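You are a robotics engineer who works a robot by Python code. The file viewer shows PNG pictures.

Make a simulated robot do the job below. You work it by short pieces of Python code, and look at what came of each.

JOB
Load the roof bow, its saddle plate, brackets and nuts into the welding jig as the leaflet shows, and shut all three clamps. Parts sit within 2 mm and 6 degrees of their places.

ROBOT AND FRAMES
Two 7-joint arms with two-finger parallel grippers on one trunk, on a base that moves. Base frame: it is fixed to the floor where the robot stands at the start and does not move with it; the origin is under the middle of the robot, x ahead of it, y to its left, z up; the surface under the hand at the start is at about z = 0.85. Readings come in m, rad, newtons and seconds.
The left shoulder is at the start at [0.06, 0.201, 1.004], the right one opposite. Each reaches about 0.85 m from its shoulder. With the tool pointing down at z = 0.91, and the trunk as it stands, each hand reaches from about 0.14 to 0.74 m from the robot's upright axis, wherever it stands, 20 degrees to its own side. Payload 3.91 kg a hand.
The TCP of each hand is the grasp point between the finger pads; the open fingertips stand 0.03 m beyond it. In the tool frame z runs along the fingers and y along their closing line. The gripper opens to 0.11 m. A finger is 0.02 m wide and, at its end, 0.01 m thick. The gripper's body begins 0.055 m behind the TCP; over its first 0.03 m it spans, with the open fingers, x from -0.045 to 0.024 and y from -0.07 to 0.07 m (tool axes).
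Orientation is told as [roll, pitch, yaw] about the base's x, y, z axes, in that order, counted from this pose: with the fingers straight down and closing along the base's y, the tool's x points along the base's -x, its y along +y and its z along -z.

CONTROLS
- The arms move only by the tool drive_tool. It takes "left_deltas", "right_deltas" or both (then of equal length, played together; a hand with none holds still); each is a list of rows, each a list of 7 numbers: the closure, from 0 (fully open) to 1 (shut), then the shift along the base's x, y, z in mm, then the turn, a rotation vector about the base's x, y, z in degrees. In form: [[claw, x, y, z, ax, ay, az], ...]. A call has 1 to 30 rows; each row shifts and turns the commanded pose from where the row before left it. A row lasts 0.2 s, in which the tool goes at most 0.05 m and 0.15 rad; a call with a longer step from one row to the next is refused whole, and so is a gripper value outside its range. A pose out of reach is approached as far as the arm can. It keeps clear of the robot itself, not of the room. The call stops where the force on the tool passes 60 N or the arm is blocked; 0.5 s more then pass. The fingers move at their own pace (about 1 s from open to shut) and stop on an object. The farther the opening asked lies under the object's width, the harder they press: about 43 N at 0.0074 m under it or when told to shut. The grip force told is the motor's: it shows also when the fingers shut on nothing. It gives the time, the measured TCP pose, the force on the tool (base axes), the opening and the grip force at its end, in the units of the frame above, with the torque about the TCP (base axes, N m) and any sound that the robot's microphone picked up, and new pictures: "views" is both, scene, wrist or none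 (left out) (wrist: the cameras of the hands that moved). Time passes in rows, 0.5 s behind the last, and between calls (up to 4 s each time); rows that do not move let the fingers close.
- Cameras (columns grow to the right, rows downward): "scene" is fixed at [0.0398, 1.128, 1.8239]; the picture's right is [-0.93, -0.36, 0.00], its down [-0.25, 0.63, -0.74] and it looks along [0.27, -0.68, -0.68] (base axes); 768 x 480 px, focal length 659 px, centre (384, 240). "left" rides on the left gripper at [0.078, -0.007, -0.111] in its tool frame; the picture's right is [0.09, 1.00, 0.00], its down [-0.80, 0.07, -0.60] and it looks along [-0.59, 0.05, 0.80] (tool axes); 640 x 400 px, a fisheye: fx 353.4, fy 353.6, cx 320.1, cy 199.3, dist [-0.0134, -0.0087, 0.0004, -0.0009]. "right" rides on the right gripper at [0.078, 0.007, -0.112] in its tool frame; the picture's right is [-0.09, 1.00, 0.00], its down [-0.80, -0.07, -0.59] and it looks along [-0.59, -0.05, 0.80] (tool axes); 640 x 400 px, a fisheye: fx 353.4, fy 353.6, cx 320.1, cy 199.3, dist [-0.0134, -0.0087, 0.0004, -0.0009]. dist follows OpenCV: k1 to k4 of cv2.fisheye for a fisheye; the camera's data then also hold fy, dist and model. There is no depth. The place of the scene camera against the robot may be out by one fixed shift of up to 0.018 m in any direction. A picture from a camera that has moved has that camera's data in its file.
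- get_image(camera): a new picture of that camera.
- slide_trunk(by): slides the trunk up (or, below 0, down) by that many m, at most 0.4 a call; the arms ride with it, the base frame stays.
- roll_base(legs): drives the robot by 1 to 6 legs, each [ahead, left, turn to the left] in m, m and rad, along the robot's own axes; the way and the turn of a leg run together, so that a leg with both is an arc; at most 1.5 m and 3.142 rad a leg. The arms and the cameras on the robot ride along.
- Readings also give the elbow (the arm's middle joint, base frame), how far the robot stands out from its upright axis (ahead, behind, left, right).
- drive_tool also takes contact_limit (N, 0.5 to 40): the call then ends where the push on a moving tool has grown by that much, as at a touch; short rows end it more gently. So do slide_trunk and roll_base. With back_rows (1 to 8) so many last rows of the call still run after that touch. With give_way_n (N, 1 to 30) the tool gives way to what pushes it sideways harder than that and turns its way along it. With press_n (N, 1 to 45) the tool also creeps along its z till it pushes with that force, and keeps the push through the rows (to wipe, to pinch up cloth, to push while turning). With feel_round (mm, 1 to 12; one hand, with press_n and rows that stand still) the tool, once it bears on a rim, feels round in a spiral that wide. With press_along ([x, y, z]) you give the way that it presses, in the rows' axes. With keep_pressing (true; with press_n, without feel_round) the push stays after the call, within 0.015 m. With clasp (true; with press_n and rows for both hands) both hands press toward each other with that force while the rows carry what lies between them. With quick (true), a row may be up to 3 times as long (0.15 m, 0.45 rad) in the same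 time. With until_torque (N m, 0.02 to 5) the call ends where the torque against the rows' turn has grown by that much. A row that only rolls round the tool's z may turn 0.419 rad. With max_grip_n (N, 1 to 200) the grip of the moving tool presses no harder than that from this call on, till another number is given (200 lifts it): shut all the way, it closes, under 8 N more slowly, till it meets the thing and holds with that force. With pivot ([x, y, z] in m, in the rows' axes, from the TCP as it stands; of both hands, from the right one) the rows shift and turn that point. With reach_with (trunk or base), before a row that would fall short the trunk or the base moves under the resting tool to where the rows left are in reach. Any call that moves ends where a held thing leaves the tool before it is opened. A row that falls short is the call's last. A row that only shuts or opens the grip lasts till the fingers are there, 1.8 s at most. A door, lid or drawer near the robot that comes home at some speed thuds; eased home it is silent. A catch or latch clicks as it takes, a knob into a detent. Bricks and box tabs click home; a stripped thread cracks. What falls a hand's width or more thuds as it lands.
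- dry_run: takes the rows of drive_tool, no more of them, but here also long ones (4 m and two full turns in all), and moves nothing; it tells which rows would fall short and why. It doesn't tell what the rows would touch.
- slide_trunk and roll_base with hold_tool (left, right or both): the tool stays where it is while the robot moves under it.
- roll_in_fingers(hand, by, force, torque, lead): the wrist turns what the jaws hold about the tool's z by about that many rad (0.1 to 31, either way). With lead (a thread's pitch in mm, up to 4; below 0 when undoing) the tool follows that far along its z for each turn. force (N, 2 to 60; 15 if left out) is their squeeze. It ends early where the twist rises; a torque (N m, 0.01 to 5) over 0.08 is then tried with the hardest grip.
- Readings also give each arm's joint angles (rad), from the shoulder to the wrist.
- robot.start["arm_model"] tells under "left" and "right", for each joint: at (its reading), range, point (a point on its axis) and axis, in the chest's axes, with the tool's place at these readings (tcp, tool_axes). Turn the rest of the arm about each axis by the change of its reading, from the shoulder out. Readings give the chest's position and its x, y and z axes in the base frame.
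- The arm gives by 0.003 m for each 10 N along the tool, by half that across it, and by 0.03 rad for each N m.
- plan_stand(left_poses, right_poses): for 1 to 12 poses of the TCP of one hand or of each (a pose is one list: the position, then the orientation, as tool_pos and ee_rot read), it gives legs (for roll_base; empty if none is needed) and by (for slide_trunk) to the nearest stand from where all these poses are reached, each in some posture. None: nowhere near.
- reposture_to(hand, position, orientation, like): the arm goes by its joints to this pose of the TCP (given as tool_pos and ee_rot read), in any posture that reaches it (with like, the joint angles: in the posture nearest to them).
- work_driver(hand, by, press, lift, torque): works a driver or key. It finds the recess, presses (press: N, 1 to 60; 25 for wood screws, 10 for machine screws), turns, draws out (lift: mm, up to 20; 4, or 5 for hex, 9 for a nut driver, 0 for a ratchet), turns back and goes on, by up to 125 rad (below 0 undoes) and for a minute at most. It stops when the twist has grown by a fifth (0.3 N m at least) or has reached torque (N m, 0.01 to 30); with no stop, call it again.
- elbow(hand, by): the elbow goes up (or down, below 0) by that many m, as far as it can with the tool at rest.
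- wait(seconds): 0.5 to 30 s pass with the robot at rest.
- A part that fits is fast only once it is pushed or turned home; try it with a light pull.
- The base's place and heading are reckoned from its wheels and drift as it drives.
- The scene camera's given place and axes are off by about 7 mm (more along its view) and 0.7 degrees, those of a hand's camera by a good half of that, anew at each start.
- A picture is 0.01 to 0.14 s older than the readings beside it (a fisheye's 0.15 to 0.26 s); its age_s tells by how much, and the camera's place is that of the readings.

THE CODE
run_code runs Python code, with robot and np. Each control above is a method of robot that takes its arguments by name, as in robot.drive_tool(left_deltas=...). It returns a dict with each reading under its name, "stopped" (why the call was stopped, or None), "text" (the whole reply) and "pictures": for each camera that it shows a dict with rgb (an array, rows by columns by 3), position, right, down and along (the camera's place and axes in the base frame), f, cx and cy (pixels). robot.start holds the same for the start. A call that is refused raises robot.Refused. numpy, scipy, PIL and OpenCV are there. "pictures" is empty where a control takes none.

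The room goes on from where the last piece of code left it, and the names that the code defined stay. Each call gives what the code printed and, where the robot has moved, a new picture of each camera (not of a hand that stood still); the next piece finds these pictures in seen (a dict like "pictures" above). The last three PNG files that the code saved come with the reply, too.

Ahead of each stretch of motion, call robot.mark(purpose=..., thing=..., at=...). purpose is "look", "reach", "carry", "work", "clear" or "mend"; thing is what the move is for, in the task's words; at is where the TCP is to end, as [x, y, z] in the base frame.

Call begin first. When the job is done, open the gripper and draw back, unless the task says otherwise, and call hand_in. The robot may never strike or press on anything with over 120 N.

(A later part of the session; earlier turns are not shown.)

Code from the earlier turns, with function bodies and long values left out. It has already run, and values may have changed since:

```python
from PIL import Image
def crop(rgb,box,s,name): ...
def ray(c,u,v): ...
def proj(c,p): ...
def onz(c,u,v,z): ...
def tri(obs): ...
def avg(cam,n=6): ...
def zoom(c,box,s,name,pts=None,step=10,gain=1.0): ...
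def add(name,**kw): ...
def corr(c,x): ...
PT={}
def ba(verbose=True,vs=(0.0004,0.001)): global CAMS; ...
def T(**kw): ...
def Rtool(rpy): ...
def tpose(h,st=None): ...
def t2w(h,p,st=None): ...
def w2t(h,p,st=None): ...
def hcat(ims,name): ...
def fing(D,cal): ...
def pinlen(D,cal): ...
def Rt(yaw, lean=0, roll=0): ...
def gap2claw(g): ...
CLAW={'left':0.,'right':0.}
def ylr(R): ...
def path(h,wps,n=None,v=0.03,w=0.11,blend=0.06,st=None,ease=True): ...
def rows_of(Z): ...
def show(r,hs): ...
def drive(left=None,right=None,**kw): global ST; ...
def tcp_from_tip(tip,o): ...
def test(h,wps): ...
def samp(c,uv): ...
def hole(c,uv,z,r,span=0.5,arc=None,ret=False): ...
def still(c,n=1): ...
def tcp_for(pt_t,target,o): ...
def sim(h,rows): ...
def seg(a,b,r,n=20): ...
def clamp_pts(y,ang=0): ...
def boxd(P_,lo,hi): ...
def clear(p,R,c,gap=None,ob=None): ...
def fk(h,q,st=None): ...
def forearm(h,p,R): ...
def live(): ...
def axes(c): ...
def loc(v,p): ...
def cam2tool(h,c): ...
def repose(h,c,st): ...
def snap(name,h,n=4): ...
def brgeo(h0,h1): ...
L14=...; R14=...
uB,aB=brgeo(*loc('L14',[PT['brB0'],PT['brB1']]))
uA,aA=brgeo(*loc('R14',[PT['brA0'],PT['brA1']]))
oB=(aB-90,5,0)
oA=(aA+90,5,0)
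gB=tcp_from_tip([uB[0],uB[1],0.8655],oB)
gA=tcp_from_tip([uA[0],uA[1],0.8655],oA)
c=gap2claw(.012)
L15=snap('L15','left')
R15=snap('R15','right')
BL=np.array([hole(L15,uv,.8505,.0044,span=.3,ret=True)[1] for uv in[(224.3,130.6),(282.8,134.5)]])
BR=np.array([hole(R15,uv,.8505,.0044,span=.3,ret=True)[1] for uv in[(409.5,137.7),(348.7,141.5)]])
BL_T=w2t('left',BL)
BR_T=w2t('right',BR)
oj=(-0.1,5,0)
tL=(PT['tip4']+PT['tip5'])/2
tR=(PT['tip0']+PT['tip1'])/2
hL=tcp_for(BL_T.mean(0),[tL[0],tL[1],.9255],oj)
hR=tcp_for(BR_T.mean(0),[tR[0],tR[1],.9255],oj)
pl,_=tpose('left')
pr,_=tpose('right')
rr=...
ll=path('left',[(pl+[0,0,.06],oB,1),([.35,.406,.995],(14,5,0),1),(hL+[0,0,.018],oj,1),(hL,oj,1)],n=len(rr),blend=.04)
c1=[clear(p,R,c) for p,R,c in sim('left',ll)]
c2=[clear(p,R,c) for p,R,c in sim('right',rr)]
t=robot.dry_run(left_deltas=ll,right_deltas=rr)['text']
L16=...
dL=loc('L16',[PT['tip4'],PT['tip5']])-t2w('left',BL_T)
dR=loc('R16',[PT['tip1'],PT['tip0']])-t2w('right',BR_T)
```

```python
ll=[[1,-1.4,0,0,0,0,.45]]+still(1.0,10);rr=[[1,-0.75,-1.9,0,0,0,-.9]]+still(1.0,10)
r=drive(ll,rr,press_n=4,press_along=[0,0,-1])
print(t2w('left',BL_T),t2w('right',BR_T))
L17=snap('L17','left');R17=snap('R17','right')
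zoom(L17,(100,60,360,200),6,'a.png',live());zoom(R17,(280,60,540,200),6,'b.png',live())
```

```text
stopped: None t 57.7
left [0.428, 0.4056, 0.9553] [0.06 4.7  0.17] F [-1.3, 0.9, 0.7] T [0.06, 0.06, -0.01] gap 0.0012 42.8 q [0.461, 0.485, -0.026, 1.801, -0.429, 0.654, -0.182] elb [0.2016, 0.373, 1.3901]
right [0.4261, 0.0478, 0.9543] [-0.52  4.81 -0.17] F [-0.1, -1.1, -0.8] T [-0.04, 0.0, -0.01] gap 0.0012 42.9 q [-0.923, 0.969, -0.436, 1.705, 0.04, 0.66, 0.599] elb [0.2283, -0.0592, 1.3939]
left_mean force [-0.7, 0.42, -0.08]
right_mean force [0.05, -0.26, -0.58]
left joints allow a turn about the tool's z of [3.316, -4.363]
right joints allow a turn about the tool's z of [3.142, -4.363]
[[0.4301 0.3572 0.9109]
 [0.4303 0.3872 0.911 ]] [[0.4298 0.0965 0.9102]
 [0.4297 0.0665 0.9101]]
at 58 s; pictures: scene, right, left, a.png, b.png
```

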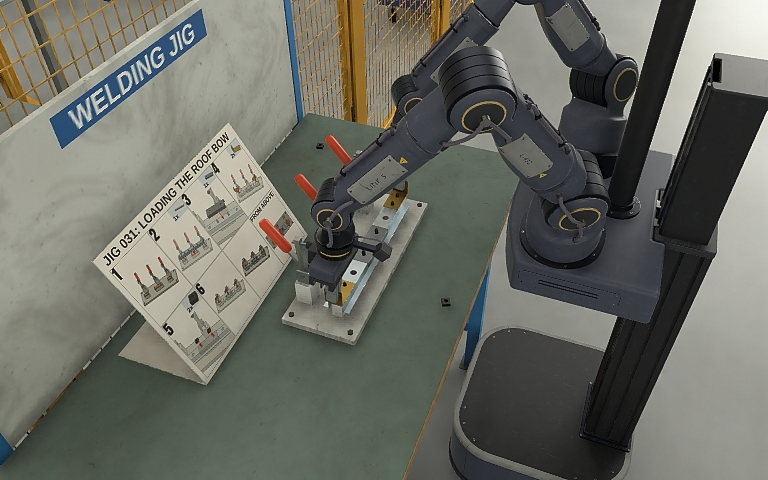

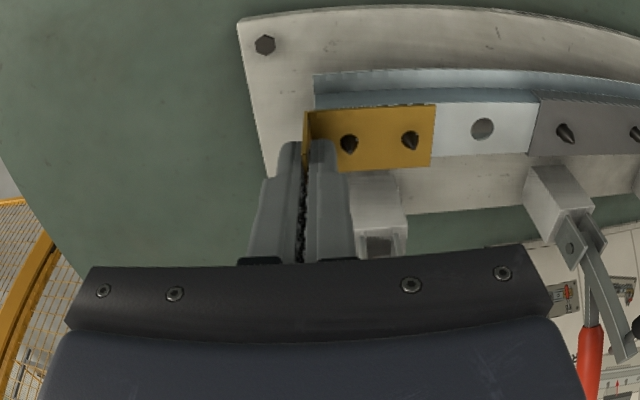

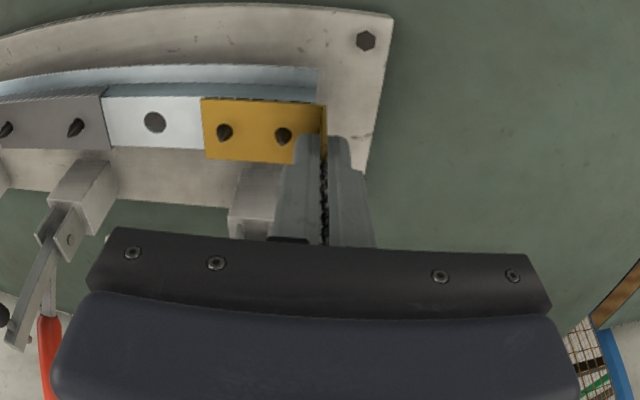

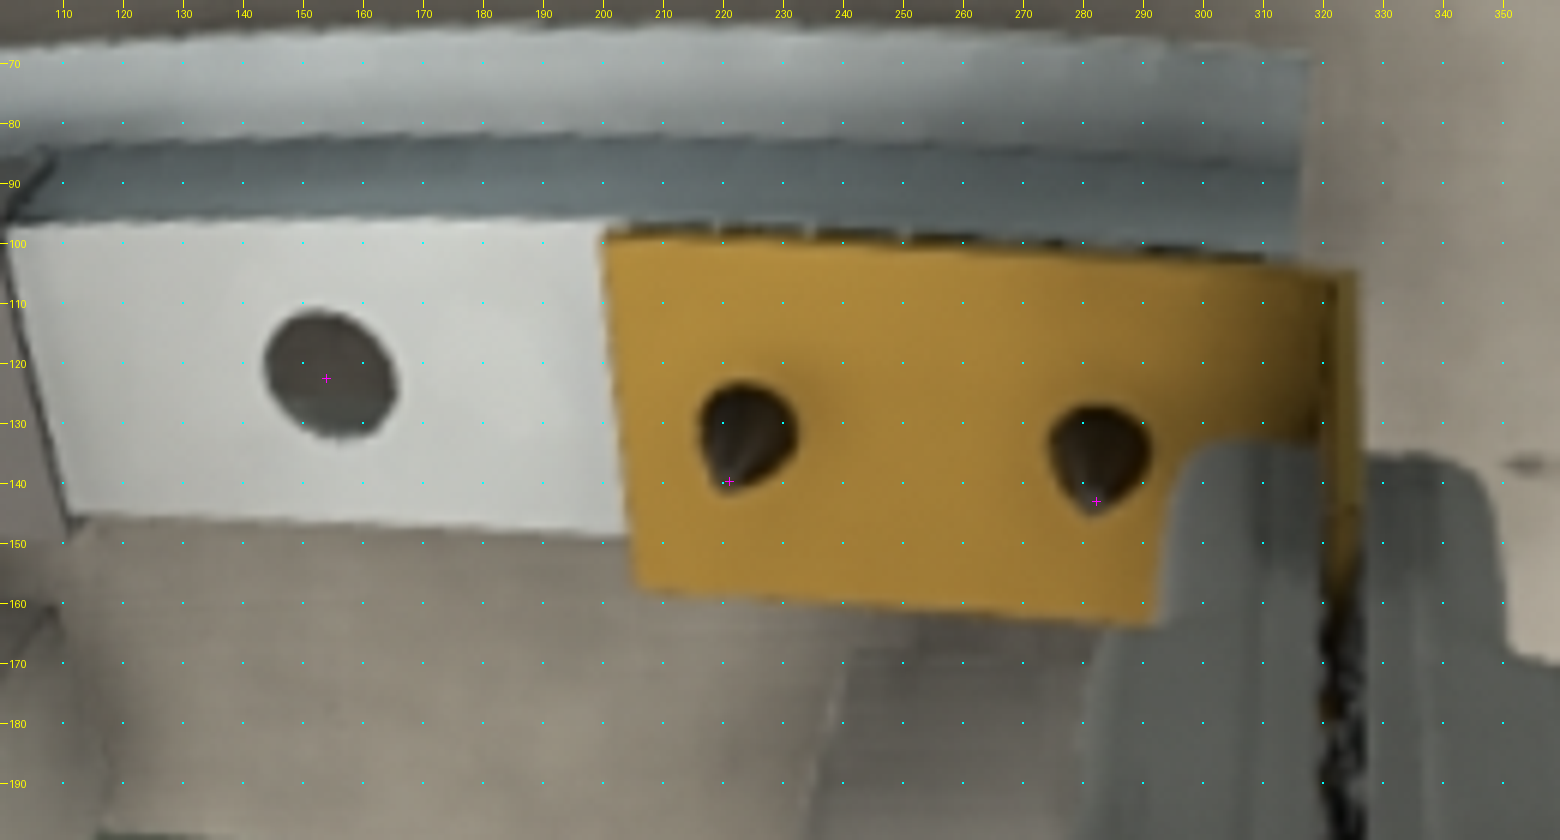

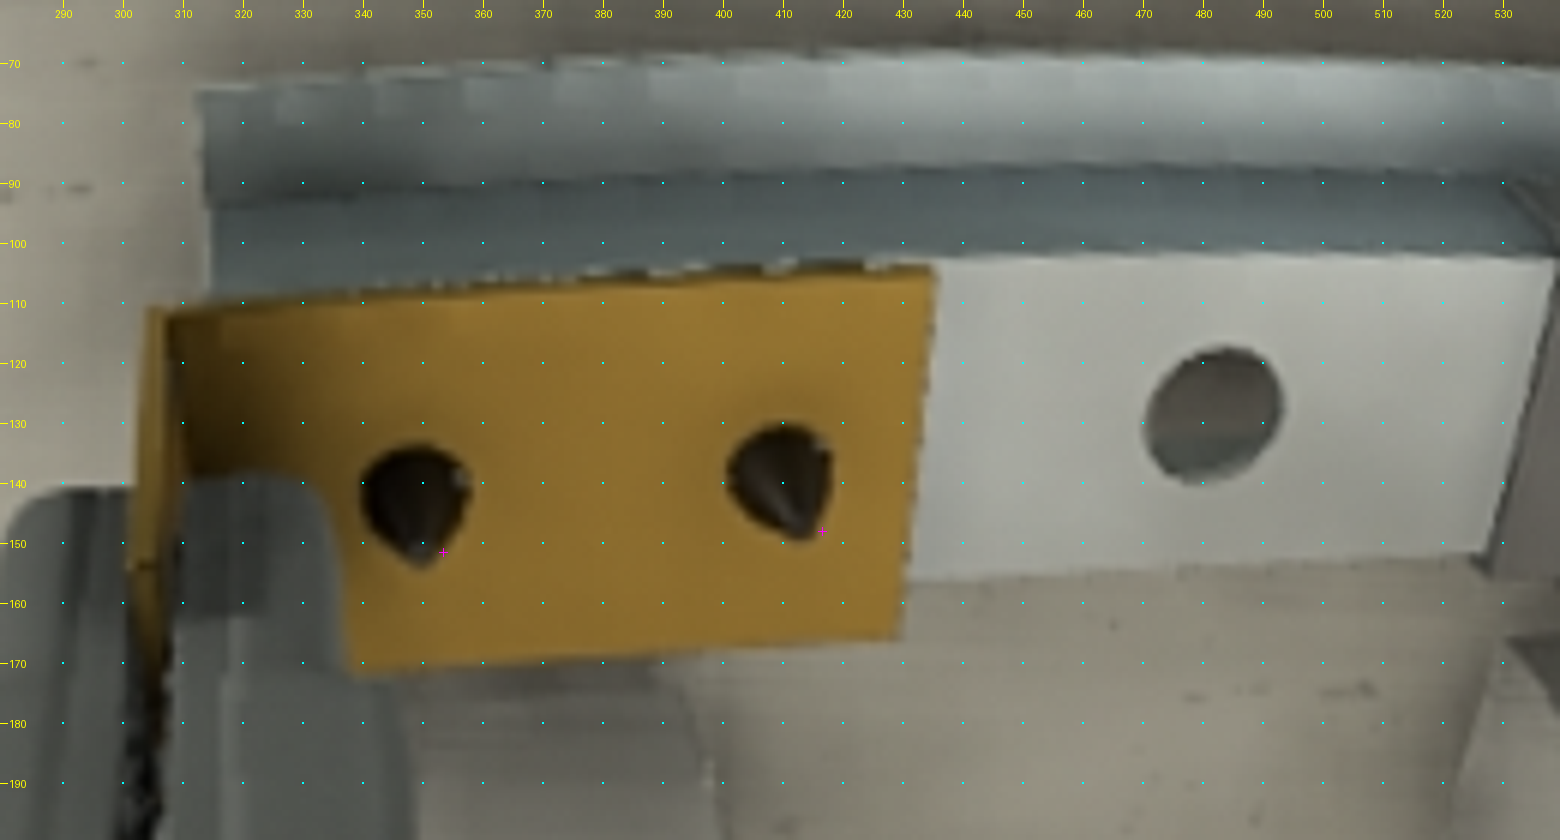

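```python
r=drive(still(1.0,7),still(1.0,7),press_n=6,press_along=[0,0,-1])
print(t2w('left',BL_T),t2w('right',BR_T))
L18=snap('L18','left');R18=snap('R18','right')
zoom(L18,(100,60,360,200),6,'a.png',live());zoom(R18,(280,60,540,200),6,'b.png',live())
def ortho(c,ctr,half,n=400,gain=1.6):
    g=np.linspace(half,-half,n);X,Y=np.meshgrid(g,g,indexing='ij')
    a=samp(c,proj(c,np.stack([X+ctr[0],Y+ctr[1],0*X+ctr[2]],-1))).clip(0,255)
    return Image.fromarray((255*(a/255)**(1/gain)).astype(np.uint8))
hcat([ortho(CAMS[v],PT[n],.02,330) for v,n in[('R3','nut1'),('L8','nut1'),('R0','nut2'),('L0','nut2'),('S1','nut2')]],'c.png')
```

```text
stopped: None t 59.3
left [0.4275, 0.4051, 0.9526] [-0.06  4.87 -0.11] F [-3.0, 2.1, 7.1] T [-0.03, -0.02, -0.04] gap 0.0012 43.3 q [0.464, 0.496, -0.028, 1.801, -0.428, 0.642, -0.185] elb [0.2043, 0.3734, 1.3885]
right [0.4273, 0.0485, 0.9504] [-0.4   4.93  0.  ] F [-1.8, -0.7, 4.1] T [0.01, -0.02, 0.04] gap 0.0012 42.8 q [-0.918, 0.974, -0.435, 1.705, 0.04, 0.651, 0.597] elb [0.2284, -0.0584, 1.3913]
left_mean force [-1.76, 1.33, 3.47]
right_mean force [-1.24, -1.28, 4.05]
left joints allow a turn about the tool's z of [3.316, -4.363]
right joints allow a turn about the tool's z of [3.142, -4.363]
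[[0.4296 0.3565 0.9085]
 [0.4299 0.3865 0.9084]] [[0.431  0.0974 0.9065]
 [0.4309 0.0674 0.9063]]
at 59 s; pictures: scene, left, a.png, b.png, c.png
```

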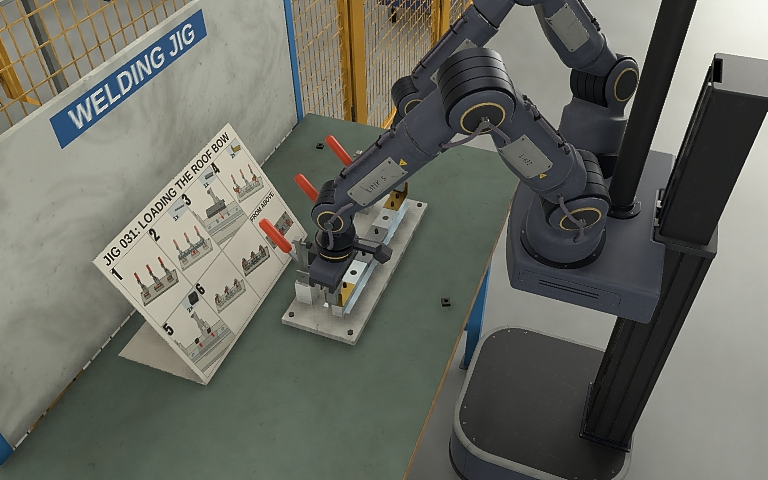

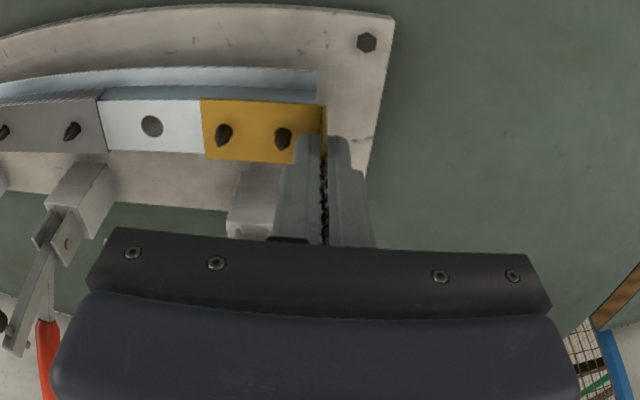

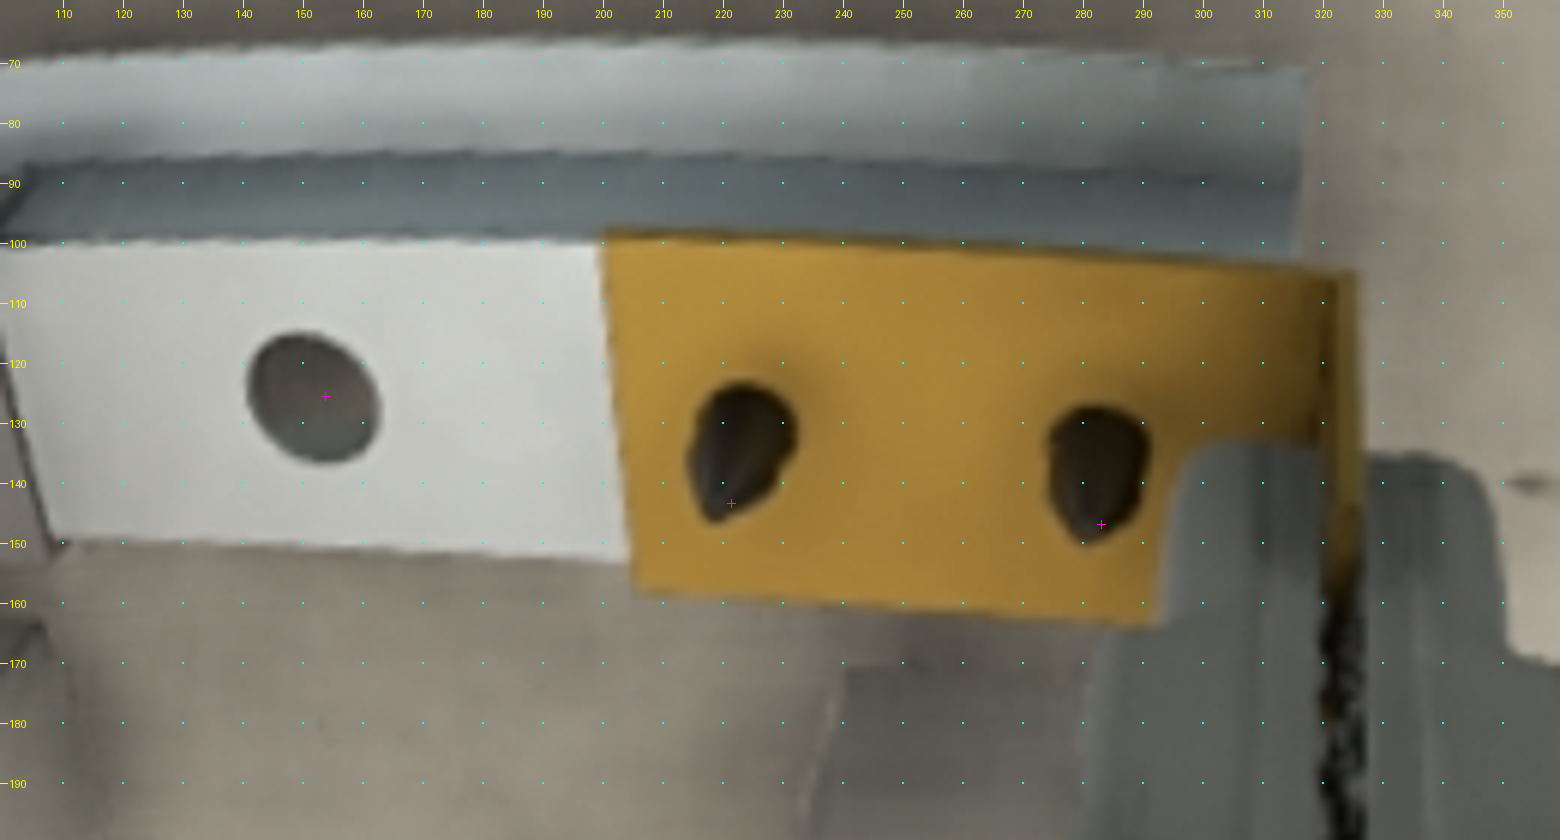

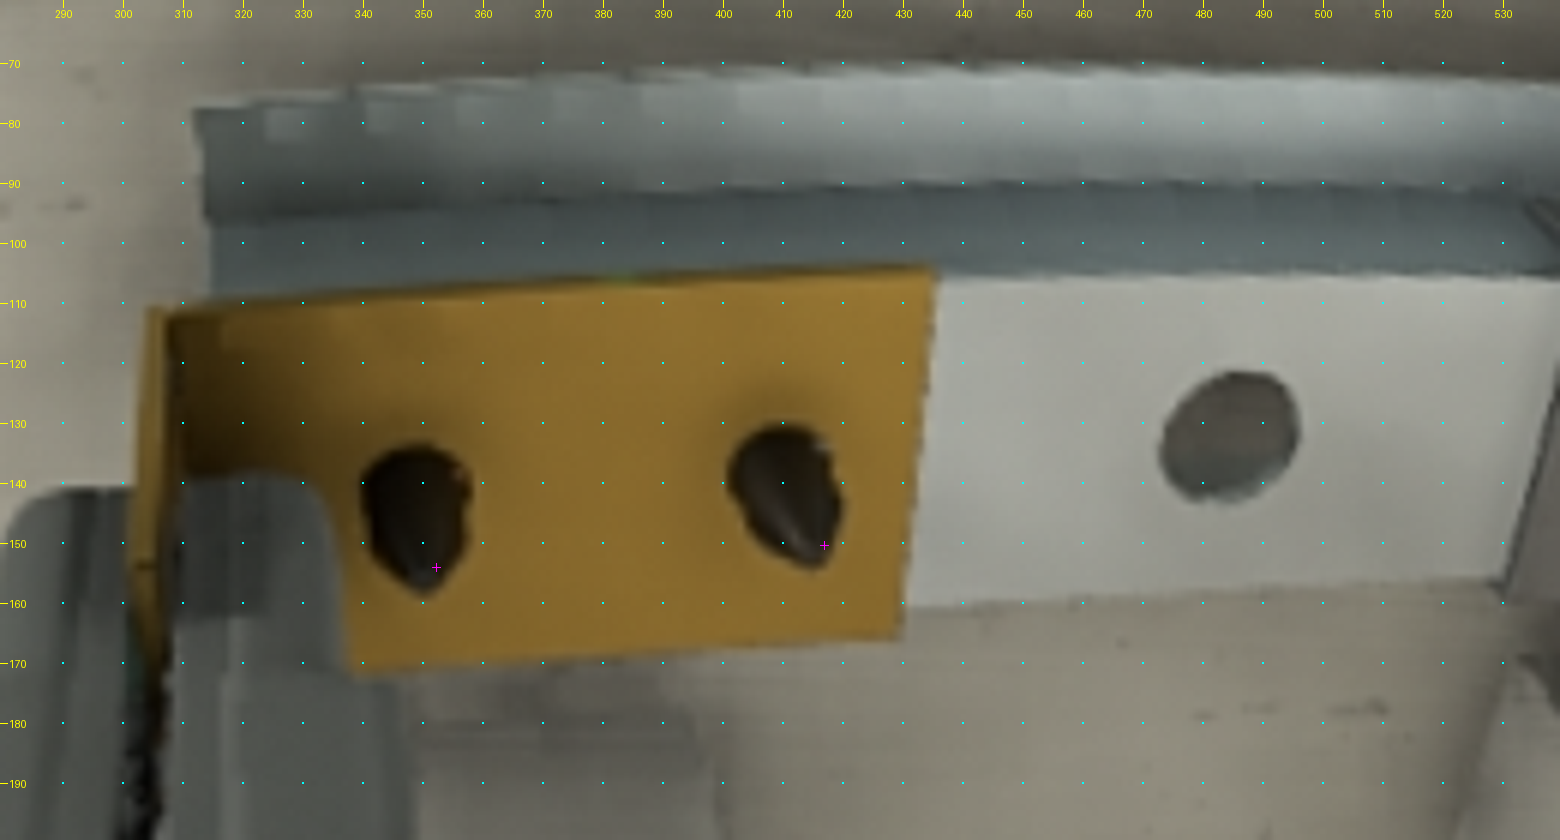

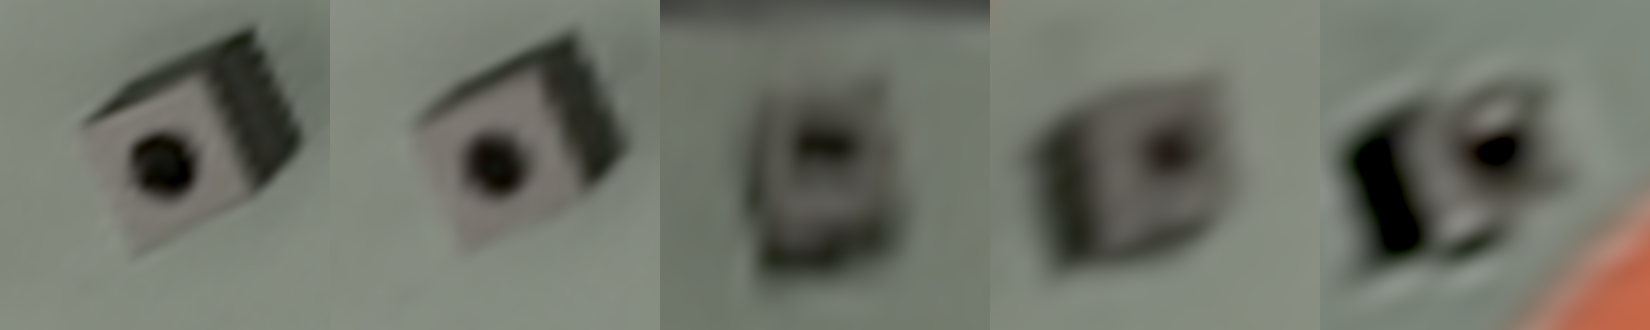

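```python
n1=PT['nut1'].copy();n2=np.array([.7152,-.122,.8565])
o1=(24,1,0);o2=(14,7,0)
pre1=tcp_from_tip([n1[0],n1[1],.88],o1);pre2=tcp_from_tip([n2[0],n2[1],.88],o2)
pl,_=tpose('left');pr,_=tpose('right');c=gap2claw(.014);c2=gap2claw(.032);CLAW['left']=CLAW['right']=c
rr=path('right',[(pr+[-.002,0,.045],None,c),([.44,-.05,1.0],(3,6,0),c2),(pre2+[-.015,.003,.04],o2,c2),(pre2,o2,c2)],v=.03,blend=.03);print(len(rr))
ll=path('left',[(pl+[-.002,0,.045],None,c),([.36,.37,.99],(9,4,0),c2),(pre1+[0,0,.035],o1,c2),(pre1,o1,c2)],n=len(rr),blend=.04)
c1=[clear(p,R,c) for p,R,c in sim('left',ll)];c3=[clear(p,R,c) for p,R,c in sim('right',rr)];print(np.round(c1,3),np.round(c3,3))
print(np.round([p for p,R,c in sim('right',rr)][:5],3),np.round([p for p,R,c in sim('left',ll)][:6],3))
t=robot.dry_run(left_deltas=ll+[[c2,0,0,-30,0,0,0]],right_deltas=rr+[[c2,0,0,-30,0,0,0]])['text'];print(t)
if min(c1+c3)>.012 and t.startswith('every'):
    robot.mark(purpose='clear',thing='brackets',at=(pl+[0,0,.045]).tolist())
    r=drive(still(c),still(c))
    robot.mark(purpose='reach',thing='nuts',at=(pre1-[0,0,.029]).tolist())
    r=drive(ll,rr)
    L19=snap('L19','left');R19=snap('R19','right')
    hcat([zoom(L19,(220,40,420,200),4.3,None,live()),zoom(R19,(210,40,410,200),4.3,None,[n2])],'a.png')
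    hcat([ortho(L19,n1,.02,600),ortho(R19,n2,.02,600)],'b.png')
```

```text
18
[0.018 0.025 0.04  0.051 0.06  0.072 0.085 0.098 0.111 0.125 0.14  0.154 0.165 0.176 0.185 0.188 0.184 0.182] [0.018 0.031 0.047 0.056 0.064 0.076 0.077 0.079 0.084 0.086 0.09  0.101 0.113 0.126 0.141 0.153 0.158 0.16 ]
[[ 0.427  0.048  0.96 ]
 [ 0.426  0.048  0.978]
 [ 0.427  0.035  0.995]
 [ 0.431  0.008  0.997]
 [ 0.436 -0.02   0.999]] [[0.427 0.405 0.959]
 [0.427 0.405 0.972]
 [0.424 0.404 0.988]
 [0.414 0.399 0.995]
 [0.398 0.39  0.994]
 [0.381 0.381 0.992]]
every row is in reach
stopped: None t 62.0
left [0.4267, 0.4053, 0.952] [ 0.    4.7  -0.06] F [0.6, 0.1, -0.1] T [0.01, 0.0, -0.01] gap 0.0143 0.2 q [0.461, 0.492, -0.028, 1.805, -0.429, 0.646, -0.182] elb [0.2047, 0.3715, 1.3908]
right [0.4275, 0.0489, 0.9509] [-0.4   4.58  0.11] F [-0.2, 0.1, 0.0] T [-0.01, -0.03, 0.03] gap 0.0143 0.0 q [-0.92, 0.972, -0.433, 1.703, 0.04, 0.658, 0.597] elb [0.2295, -0.0577, 1.3922]
left_mean force [-0.19, 0.35, 0.02]
right_mean force [-0.39, 0.02, -0.05]
left joints allow a turn about the tool's z of [3.316, -4.363]
right joints allow a turn about the tool's z of [3.142, -4.363]
stopped: None t 66.9
left [0.2468, 0.2787, 0.9081] [24.18  1.09  0.17] F [-0.6, 0.3, 0.1] T [0.02, -0.03, -0.04] gap 0.0303 0.0 q [-0.049, 0.454, -0.511, 2.534, -1.18, 0.115, 1.185] elb [0.2091, 0.3001, 1.4232]
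right [0.7122, -0.1222, 0.9077] [13.81  6.82  0.11] F [-0.1, -0.5, 0.5] T [-0.02, -0.01, 0.03] gap 0.0304 0.1 q [-0.168, 1.405, -0.293, 0.513, -0.042, 1.15, -0.119] elb [0.3883, -0.1686, 1.2023]
left joints allow a turn about the tool's z of [4.363, -4.363]
right joints allow a turn about the tool's z of [3.316, -2.967]
at 67 s; pictures: scene, right, left, a.png, b.png
```

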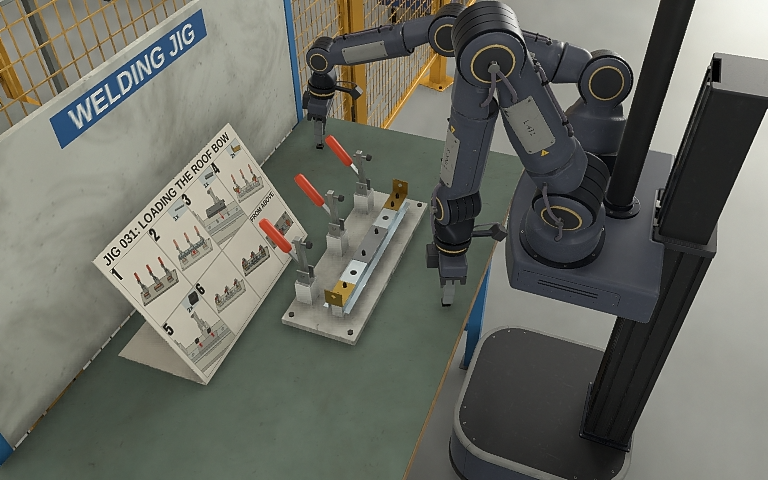

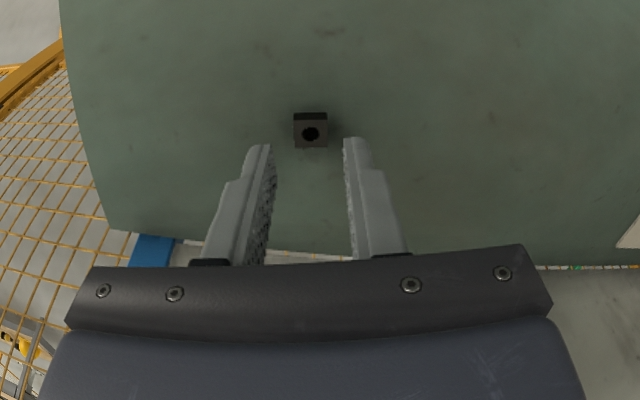

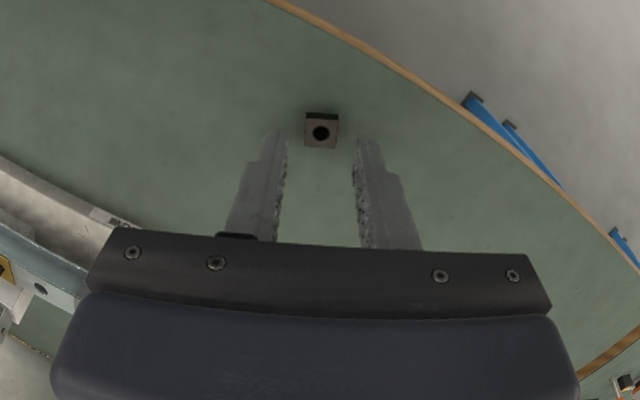

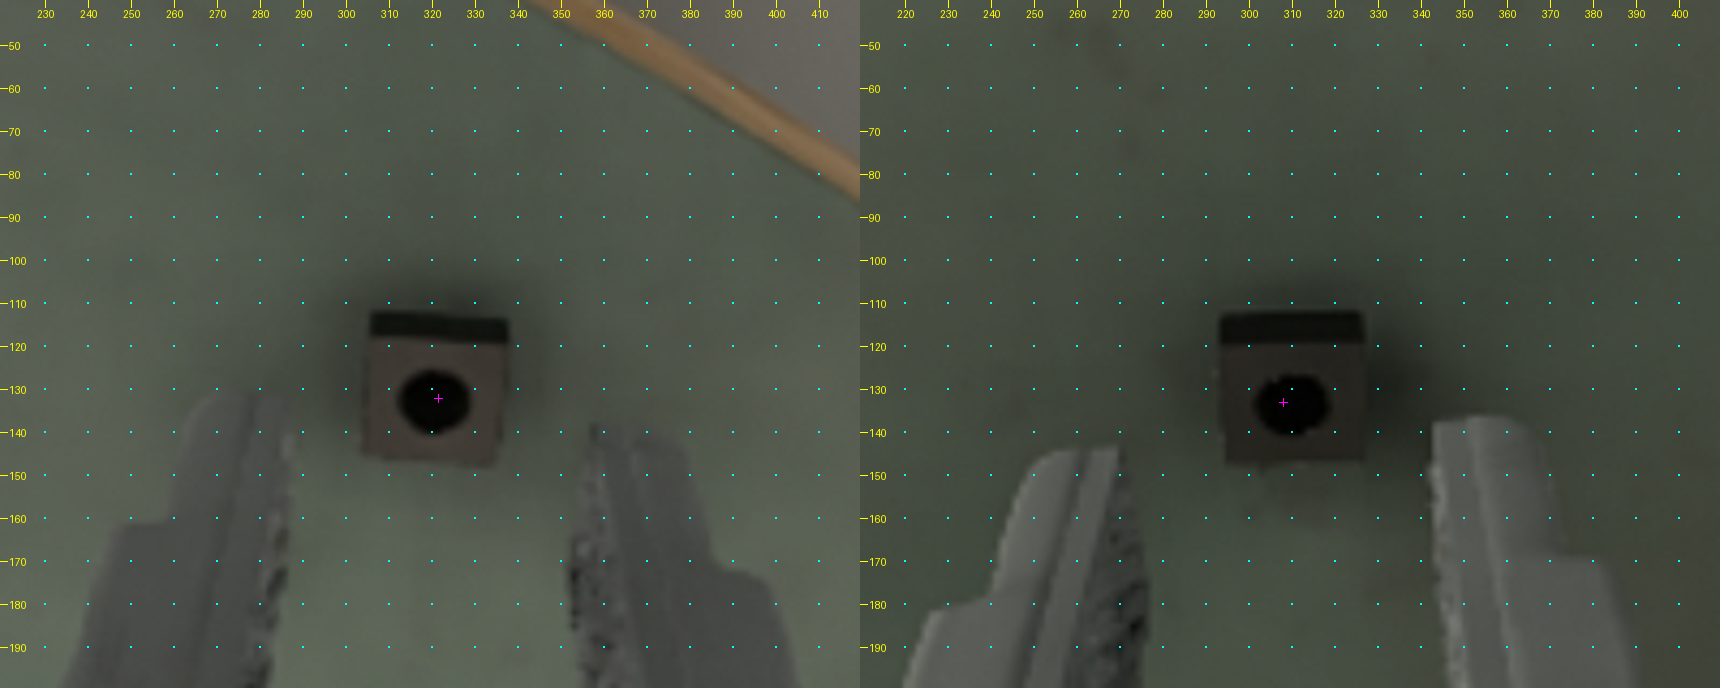

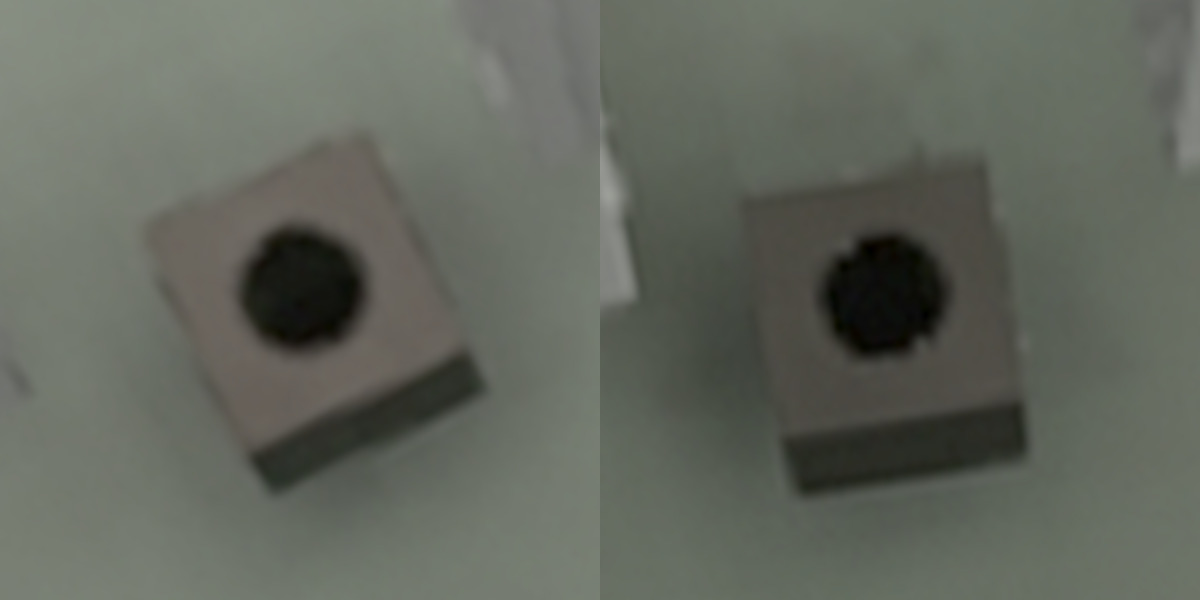

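```python
m1=hole(L19,(320.6,133),.8563,.0042,span=.3,ret=True)[1];m2=hole(R19,(309.8,133.7),.8563,.0042,span=.3,ret=True)[1]
o1=(25.3,1,0);o2=(8.7,7,0)
g1=tcp_from_tip([m1[0],m1[1],.8502],o1);g2=tcp_from_tip([m2[0],m2[1],.851],o2);c=gap2claw(.026)
ll=path('left',[(g1+[0,0,.01],o1,c),(g1,o1,c)],n=7);rr=path('right',[(g2+[0,0,.01],o2,c),(g2,o2,c)],n=7)
print(np.sum(ll,0),np.sum(rr,0))
robot.mark(purpose='reach',thing='nuts',at=g1.tolist())
r=drive(ll,rr,contact_limit=6)
L20=snap('L20','left');R20=snap('R20','right')
hcat([zoom(L20,(250,100,390,220),6,None,[m1],gain=1.5),zoom(R20,(240,100,380,220),6,None,[m2],gain=1.5)],'a.png')
print(t2w('left',[0,0,.03]),t2w('right',[0,0,.03]))
```

```text
hole [320.56 132.98] [0.2473 0.2796 0.8563] dia 8.6 rms 0.12
  hole [310.06 133.75] [ 0.7155 -0.121   0.8563] dia 8.4 rms 0.19
[  5.2342  -0.0233   0.6692 -27.9046  -0.1932   0.0086   1.118 ] [  5.2246  -0.2648   0.6966 -26.9236  -0.0761  -0.2004  -5.1221]
stopped: None t 69.5
left [0.246, 0.2798, 0.8797] [25.15  1.03 -0.06] F [0.6, 0.5, 1.3] T [0.02, -0.02, -0.01] gap 0.0273 0.1 q [-0.251, 0.714, -0.799, 2.515, -1.133, -0.182, 1.204] elb [0.2751, 0.2371, 1.3932]
right [0.7107, -0.1237, 0.8806] [ 8.65  7.1  -0.06] F [0.1, -0.4, 0.3] T [0.02, -0.04, 0.02] gap 0.0273 0.2 q [-0.162, 1.452, -0.312, 0.508, -0.038, 1.105, -0.019] elb [0.3918, -0.1621, 1.188]
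left joints allow a turn about the tool's z of [4.712, -4.363]
right joints allow a turn about the tool's z of [3.142, -3.142]
[0.2465 0.28   0.8497] [ 0.7144 -0.1232  0.8508]
at 70 s; pictures: scene, right, left, a.png
```

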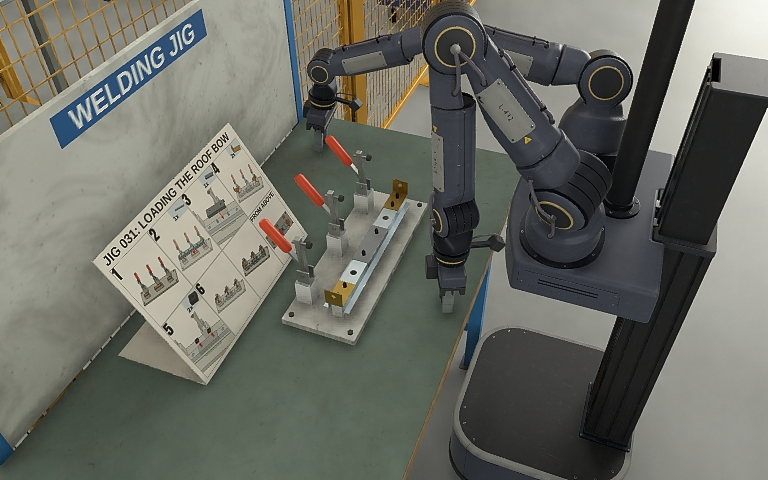

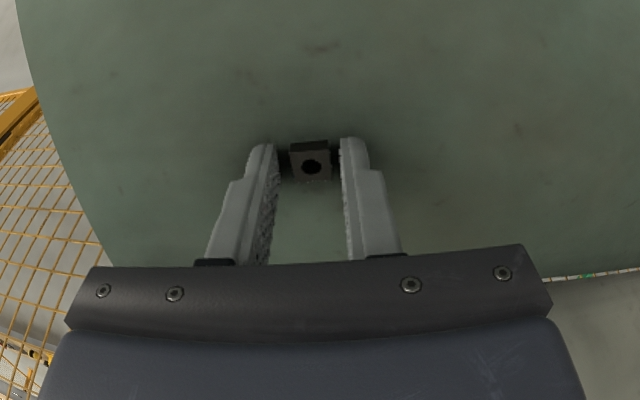

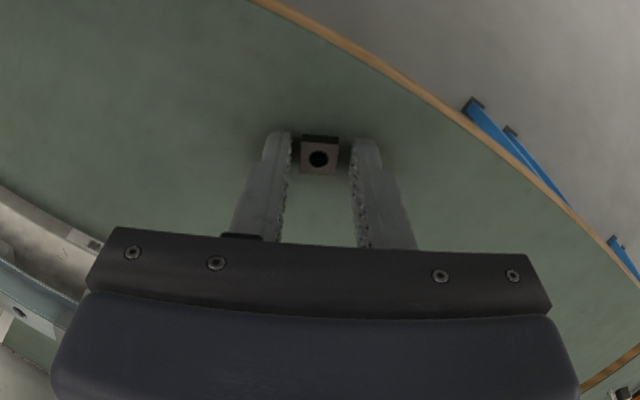

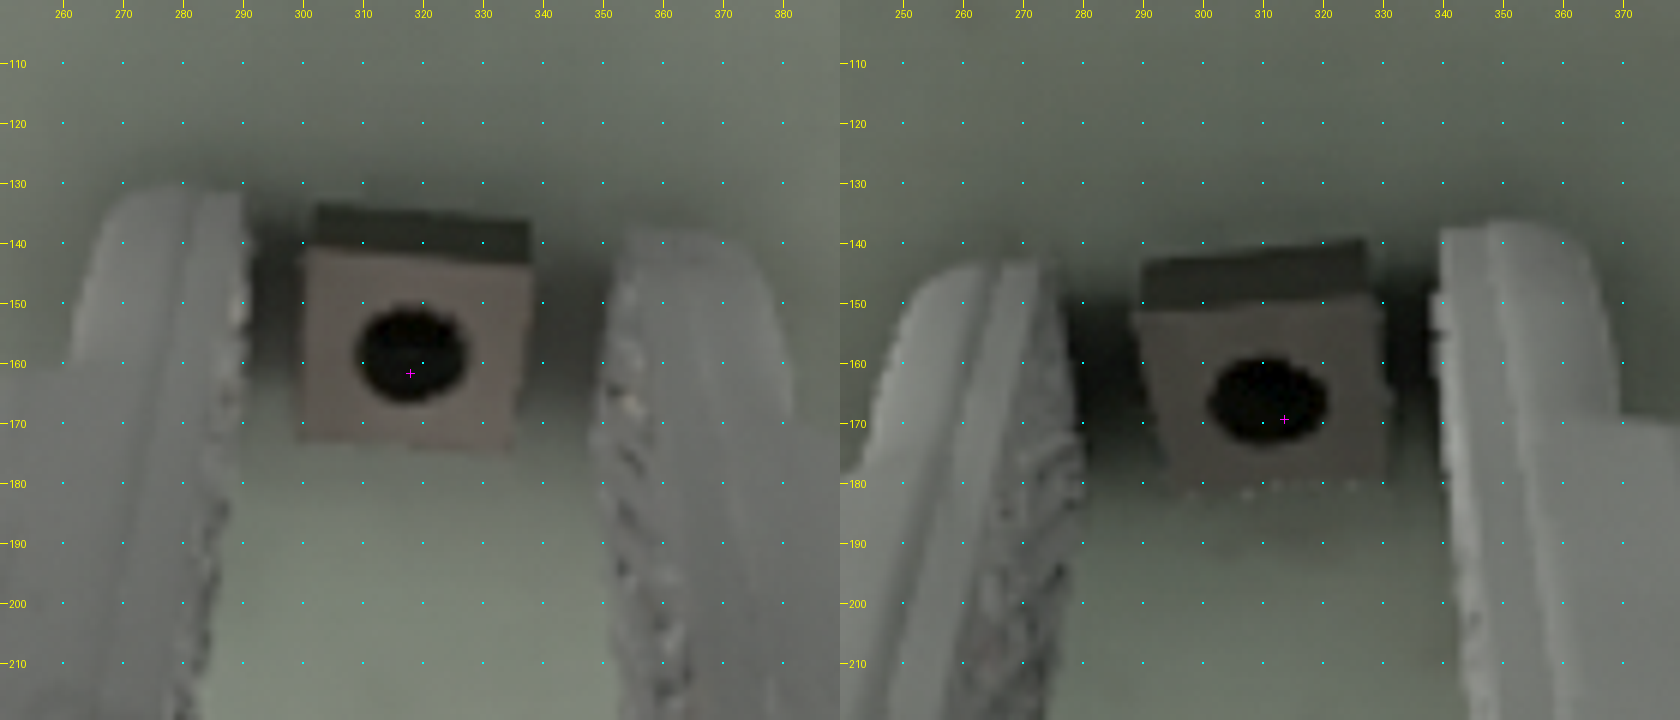

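```python
r=drive(still(1.0,1),still(1.0,1))
L21=snap('L21','left');R21=snap('R21','right')
hcat([zoom(L21,(270,115,370,195),8.5,None,gain=1.7),zoom(R21,(260,115,360,195),8.5,None,gain=1.7)],'a.png')
```

```text
stopped: None t 70.3
left [0.2458, 0.2799, 0.8797] [25.15  0.92 -0.06] F [-0.8, 0.1, 3.0] T [-0.03, 0.02, 0.02] gap 0.0158 43.3 q [-0.246, 0.71, -0.794, 2.515, -1.138, -0.175, 1.208] elb [0.2734, 0.2405, 1.3941]
right [0.711, -0.1237, 0.8807] [ 8.65  6.99 -0.06] F [0.2, -0.1, -1.1] T [0.01, -0.04, 0.02] gap 0.0164 43.2 q [-0.161, 1.456, -0.312, 0.499, -0.038, 1.11, -0.019] elb [0.3931, -0.1642, 1.1911]
left_mean force [-0.01, 0.34, 1.49]
right_mean force [-0.21, 0.33, 0.26]
left joints allow a turn about the tool's z of [4.712, -4.363]
right joints allow a turn about the tool's z of [3.142, -3.142]
at 70 s; pictures: scene, right, left, a.png
```

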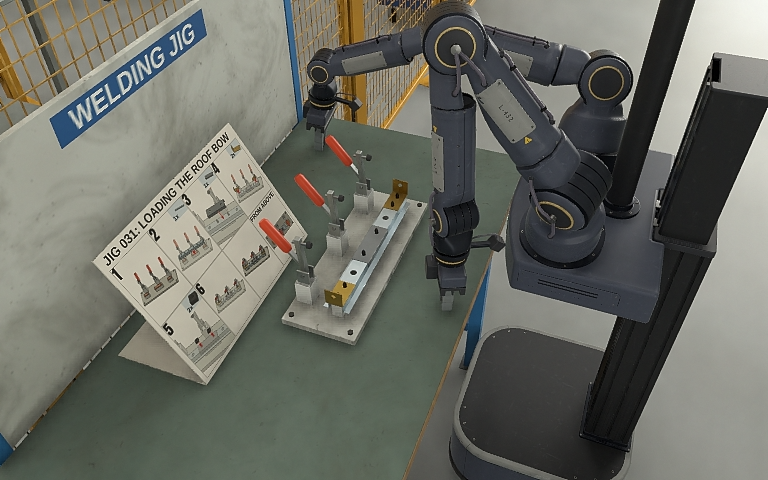

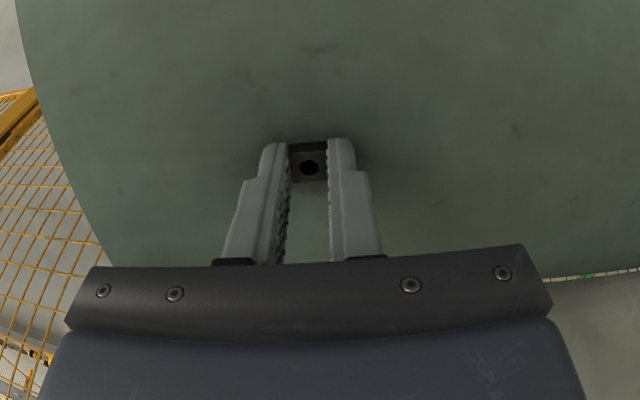

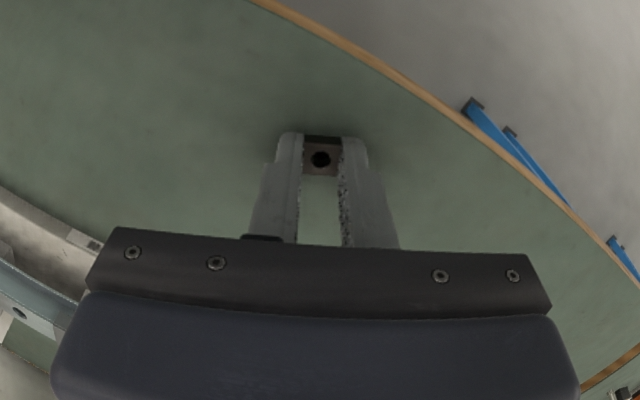

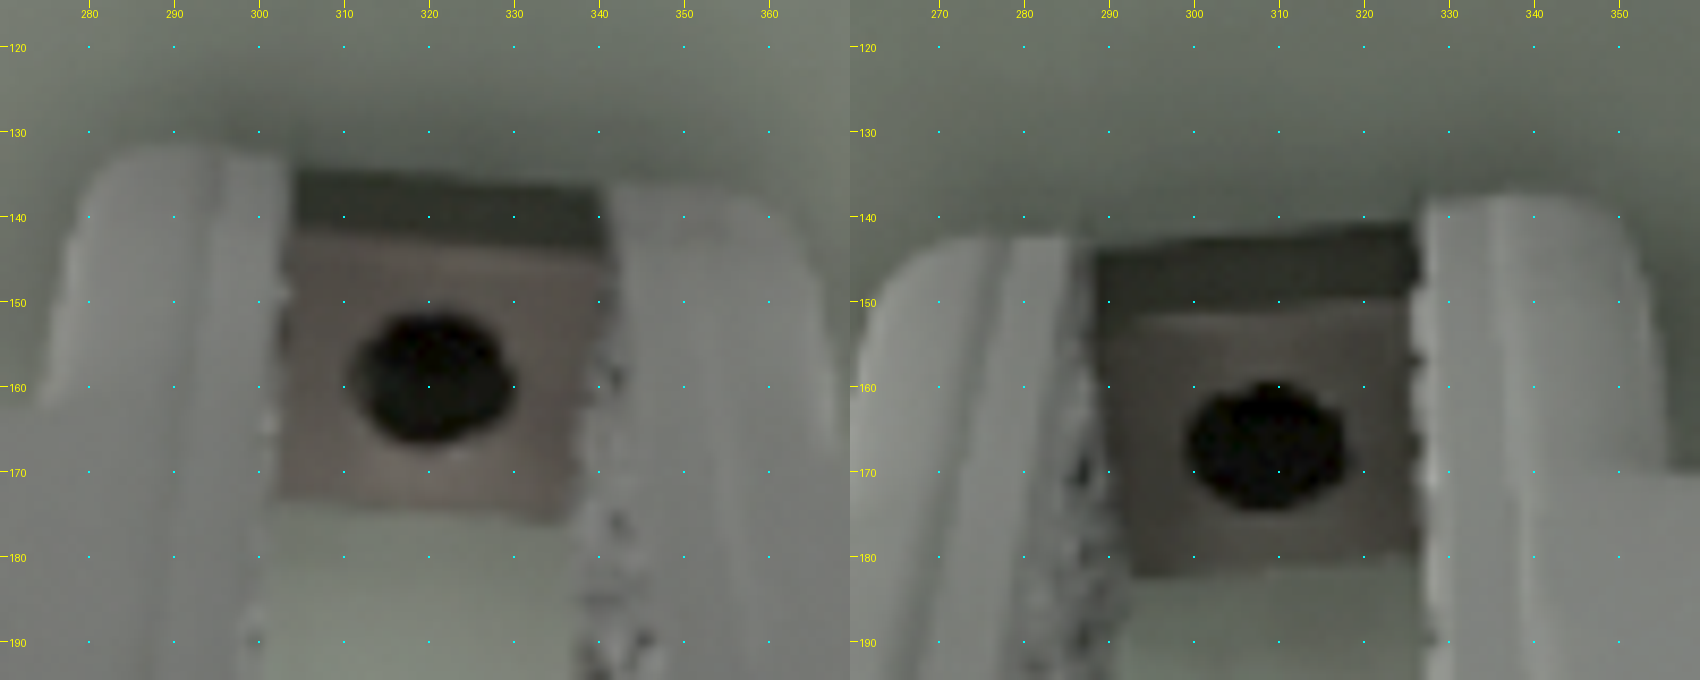

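```python
NL_T=w2t('left',hole(L21,(320.3,159.3),.8565,.0042,span=.3,ret=True)[1]);NR_T=w2t('right',hole(R21,(308.6,167.2),.8563,.0042,span=.3,ret=True)[1]);print(NL_T,NR_T)
oL=(-.1,1,0);oR=(-.1,7,0)
hL=tcp_for(NL_T,[*PT['tip3'][:2],.949],oL)
pl,_=tpose('left');pr,_=tpose('right')
rr=path('right',[(pr+[-.005,0,.04],o2,1),([.50,-.06,.975],(2,7,0),1),([.415,-.01,.99],oR,1)],v=.03,blend=.06)
ll=path('left',[(pl+[0,0,.05],o1,1),([.34,.272,.982],(8,1,0),1),(hL+[0,0,.01],oL,1),(hL,oL,1)],n=len(rr),blend=.04)
c1=[clear(p,R,c,.016) for p,R,c in sim('left',ll)];c3=[clear(p,R,c,.016) for p,R,c in sim('right',rr)];print(len(rr),np.round(c1,3),np.round(c3,3),clear(hL-[0,0,.035],Rt(*oL),.75))
t=robot.dry_run(left_deltas=ll,right_deltas=rr)['text'];print(t)
if min(c1+c3)>.012 and t.startswith('every'):
    robot.mark(purpose='carry',thing='nuts',at=(hL-[0,0,.035]).tolist())
    r=drive(ll,rr)
    L22=snap('L22','left');R22=snap('R22','right')
    zoom(L22,(0,60,640,260),2.8,'a.png',live(),step=20);zoom(L22,(270,100,370,190),9,'b.png',live(),gain=1.5)
    zoom(R22,(380,50,640,200),6.5,'c.png',live()+[t2w('left',NL_T)],gain=1.3)
    print(t2w('left',NL_T))
```

```text
hole [320.39 159.3 ] [0.2452 0.2799 0.8565] dia 8.6 rms 0.17
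  hole [308.5 167.3] [ 0.7148 -0.1233  0.8563] dia 8.5 rms 0.13
[0.0009 0.0003 0.0232] [-0.0009 -0.0001  0.0247]
15 [0.175 0.178 0.184 0.18  0.163 0.146 0.129 0.114 0.099 0.081 0.064 0.047 0.033 0.024 0.019] [0.161 0.155 0.144 0.128 0.114 0.103 0.093 0.084 0.078 0.072 0.063 0.055 0.057 0.064 0.069] 0.00907875664275623
every row is in reach
stopped: None t 74.5
left [0.4293, 0.2633, 0.9726] [ 0.17  1.2  -0.11] F [0.4, 0.2, 1.0] T [0.02, 0.02, -0.02] gap 0.0158 42.9 q [0.183, 0.501, 0.082, 1.927, -0.59, 0.738, 0.335] elb [0.2206, 0.3321, 1.4053]
right [0.4137, -0.0084, 0.989] [-0.23  7.33 -0.23] F [0.5, -0.3, -1.3] T [0.0, 0.01, -0.01] gap 0.0164 43.1 q [-0.935, 0.78, -0.499, 1.881, -0.044, 0.62, 0.569] elb [0.2007, -0.103, 1.4291]
left joints allow a turn about the tool's z of [3.665, -3.84]
right joints allow a turn about the tool's z of [3.316, -4.363]
[0.4289 0.2635 0.9494]
at 75 s; pictures: scene, right, left, a.png, b.png, c.png
```

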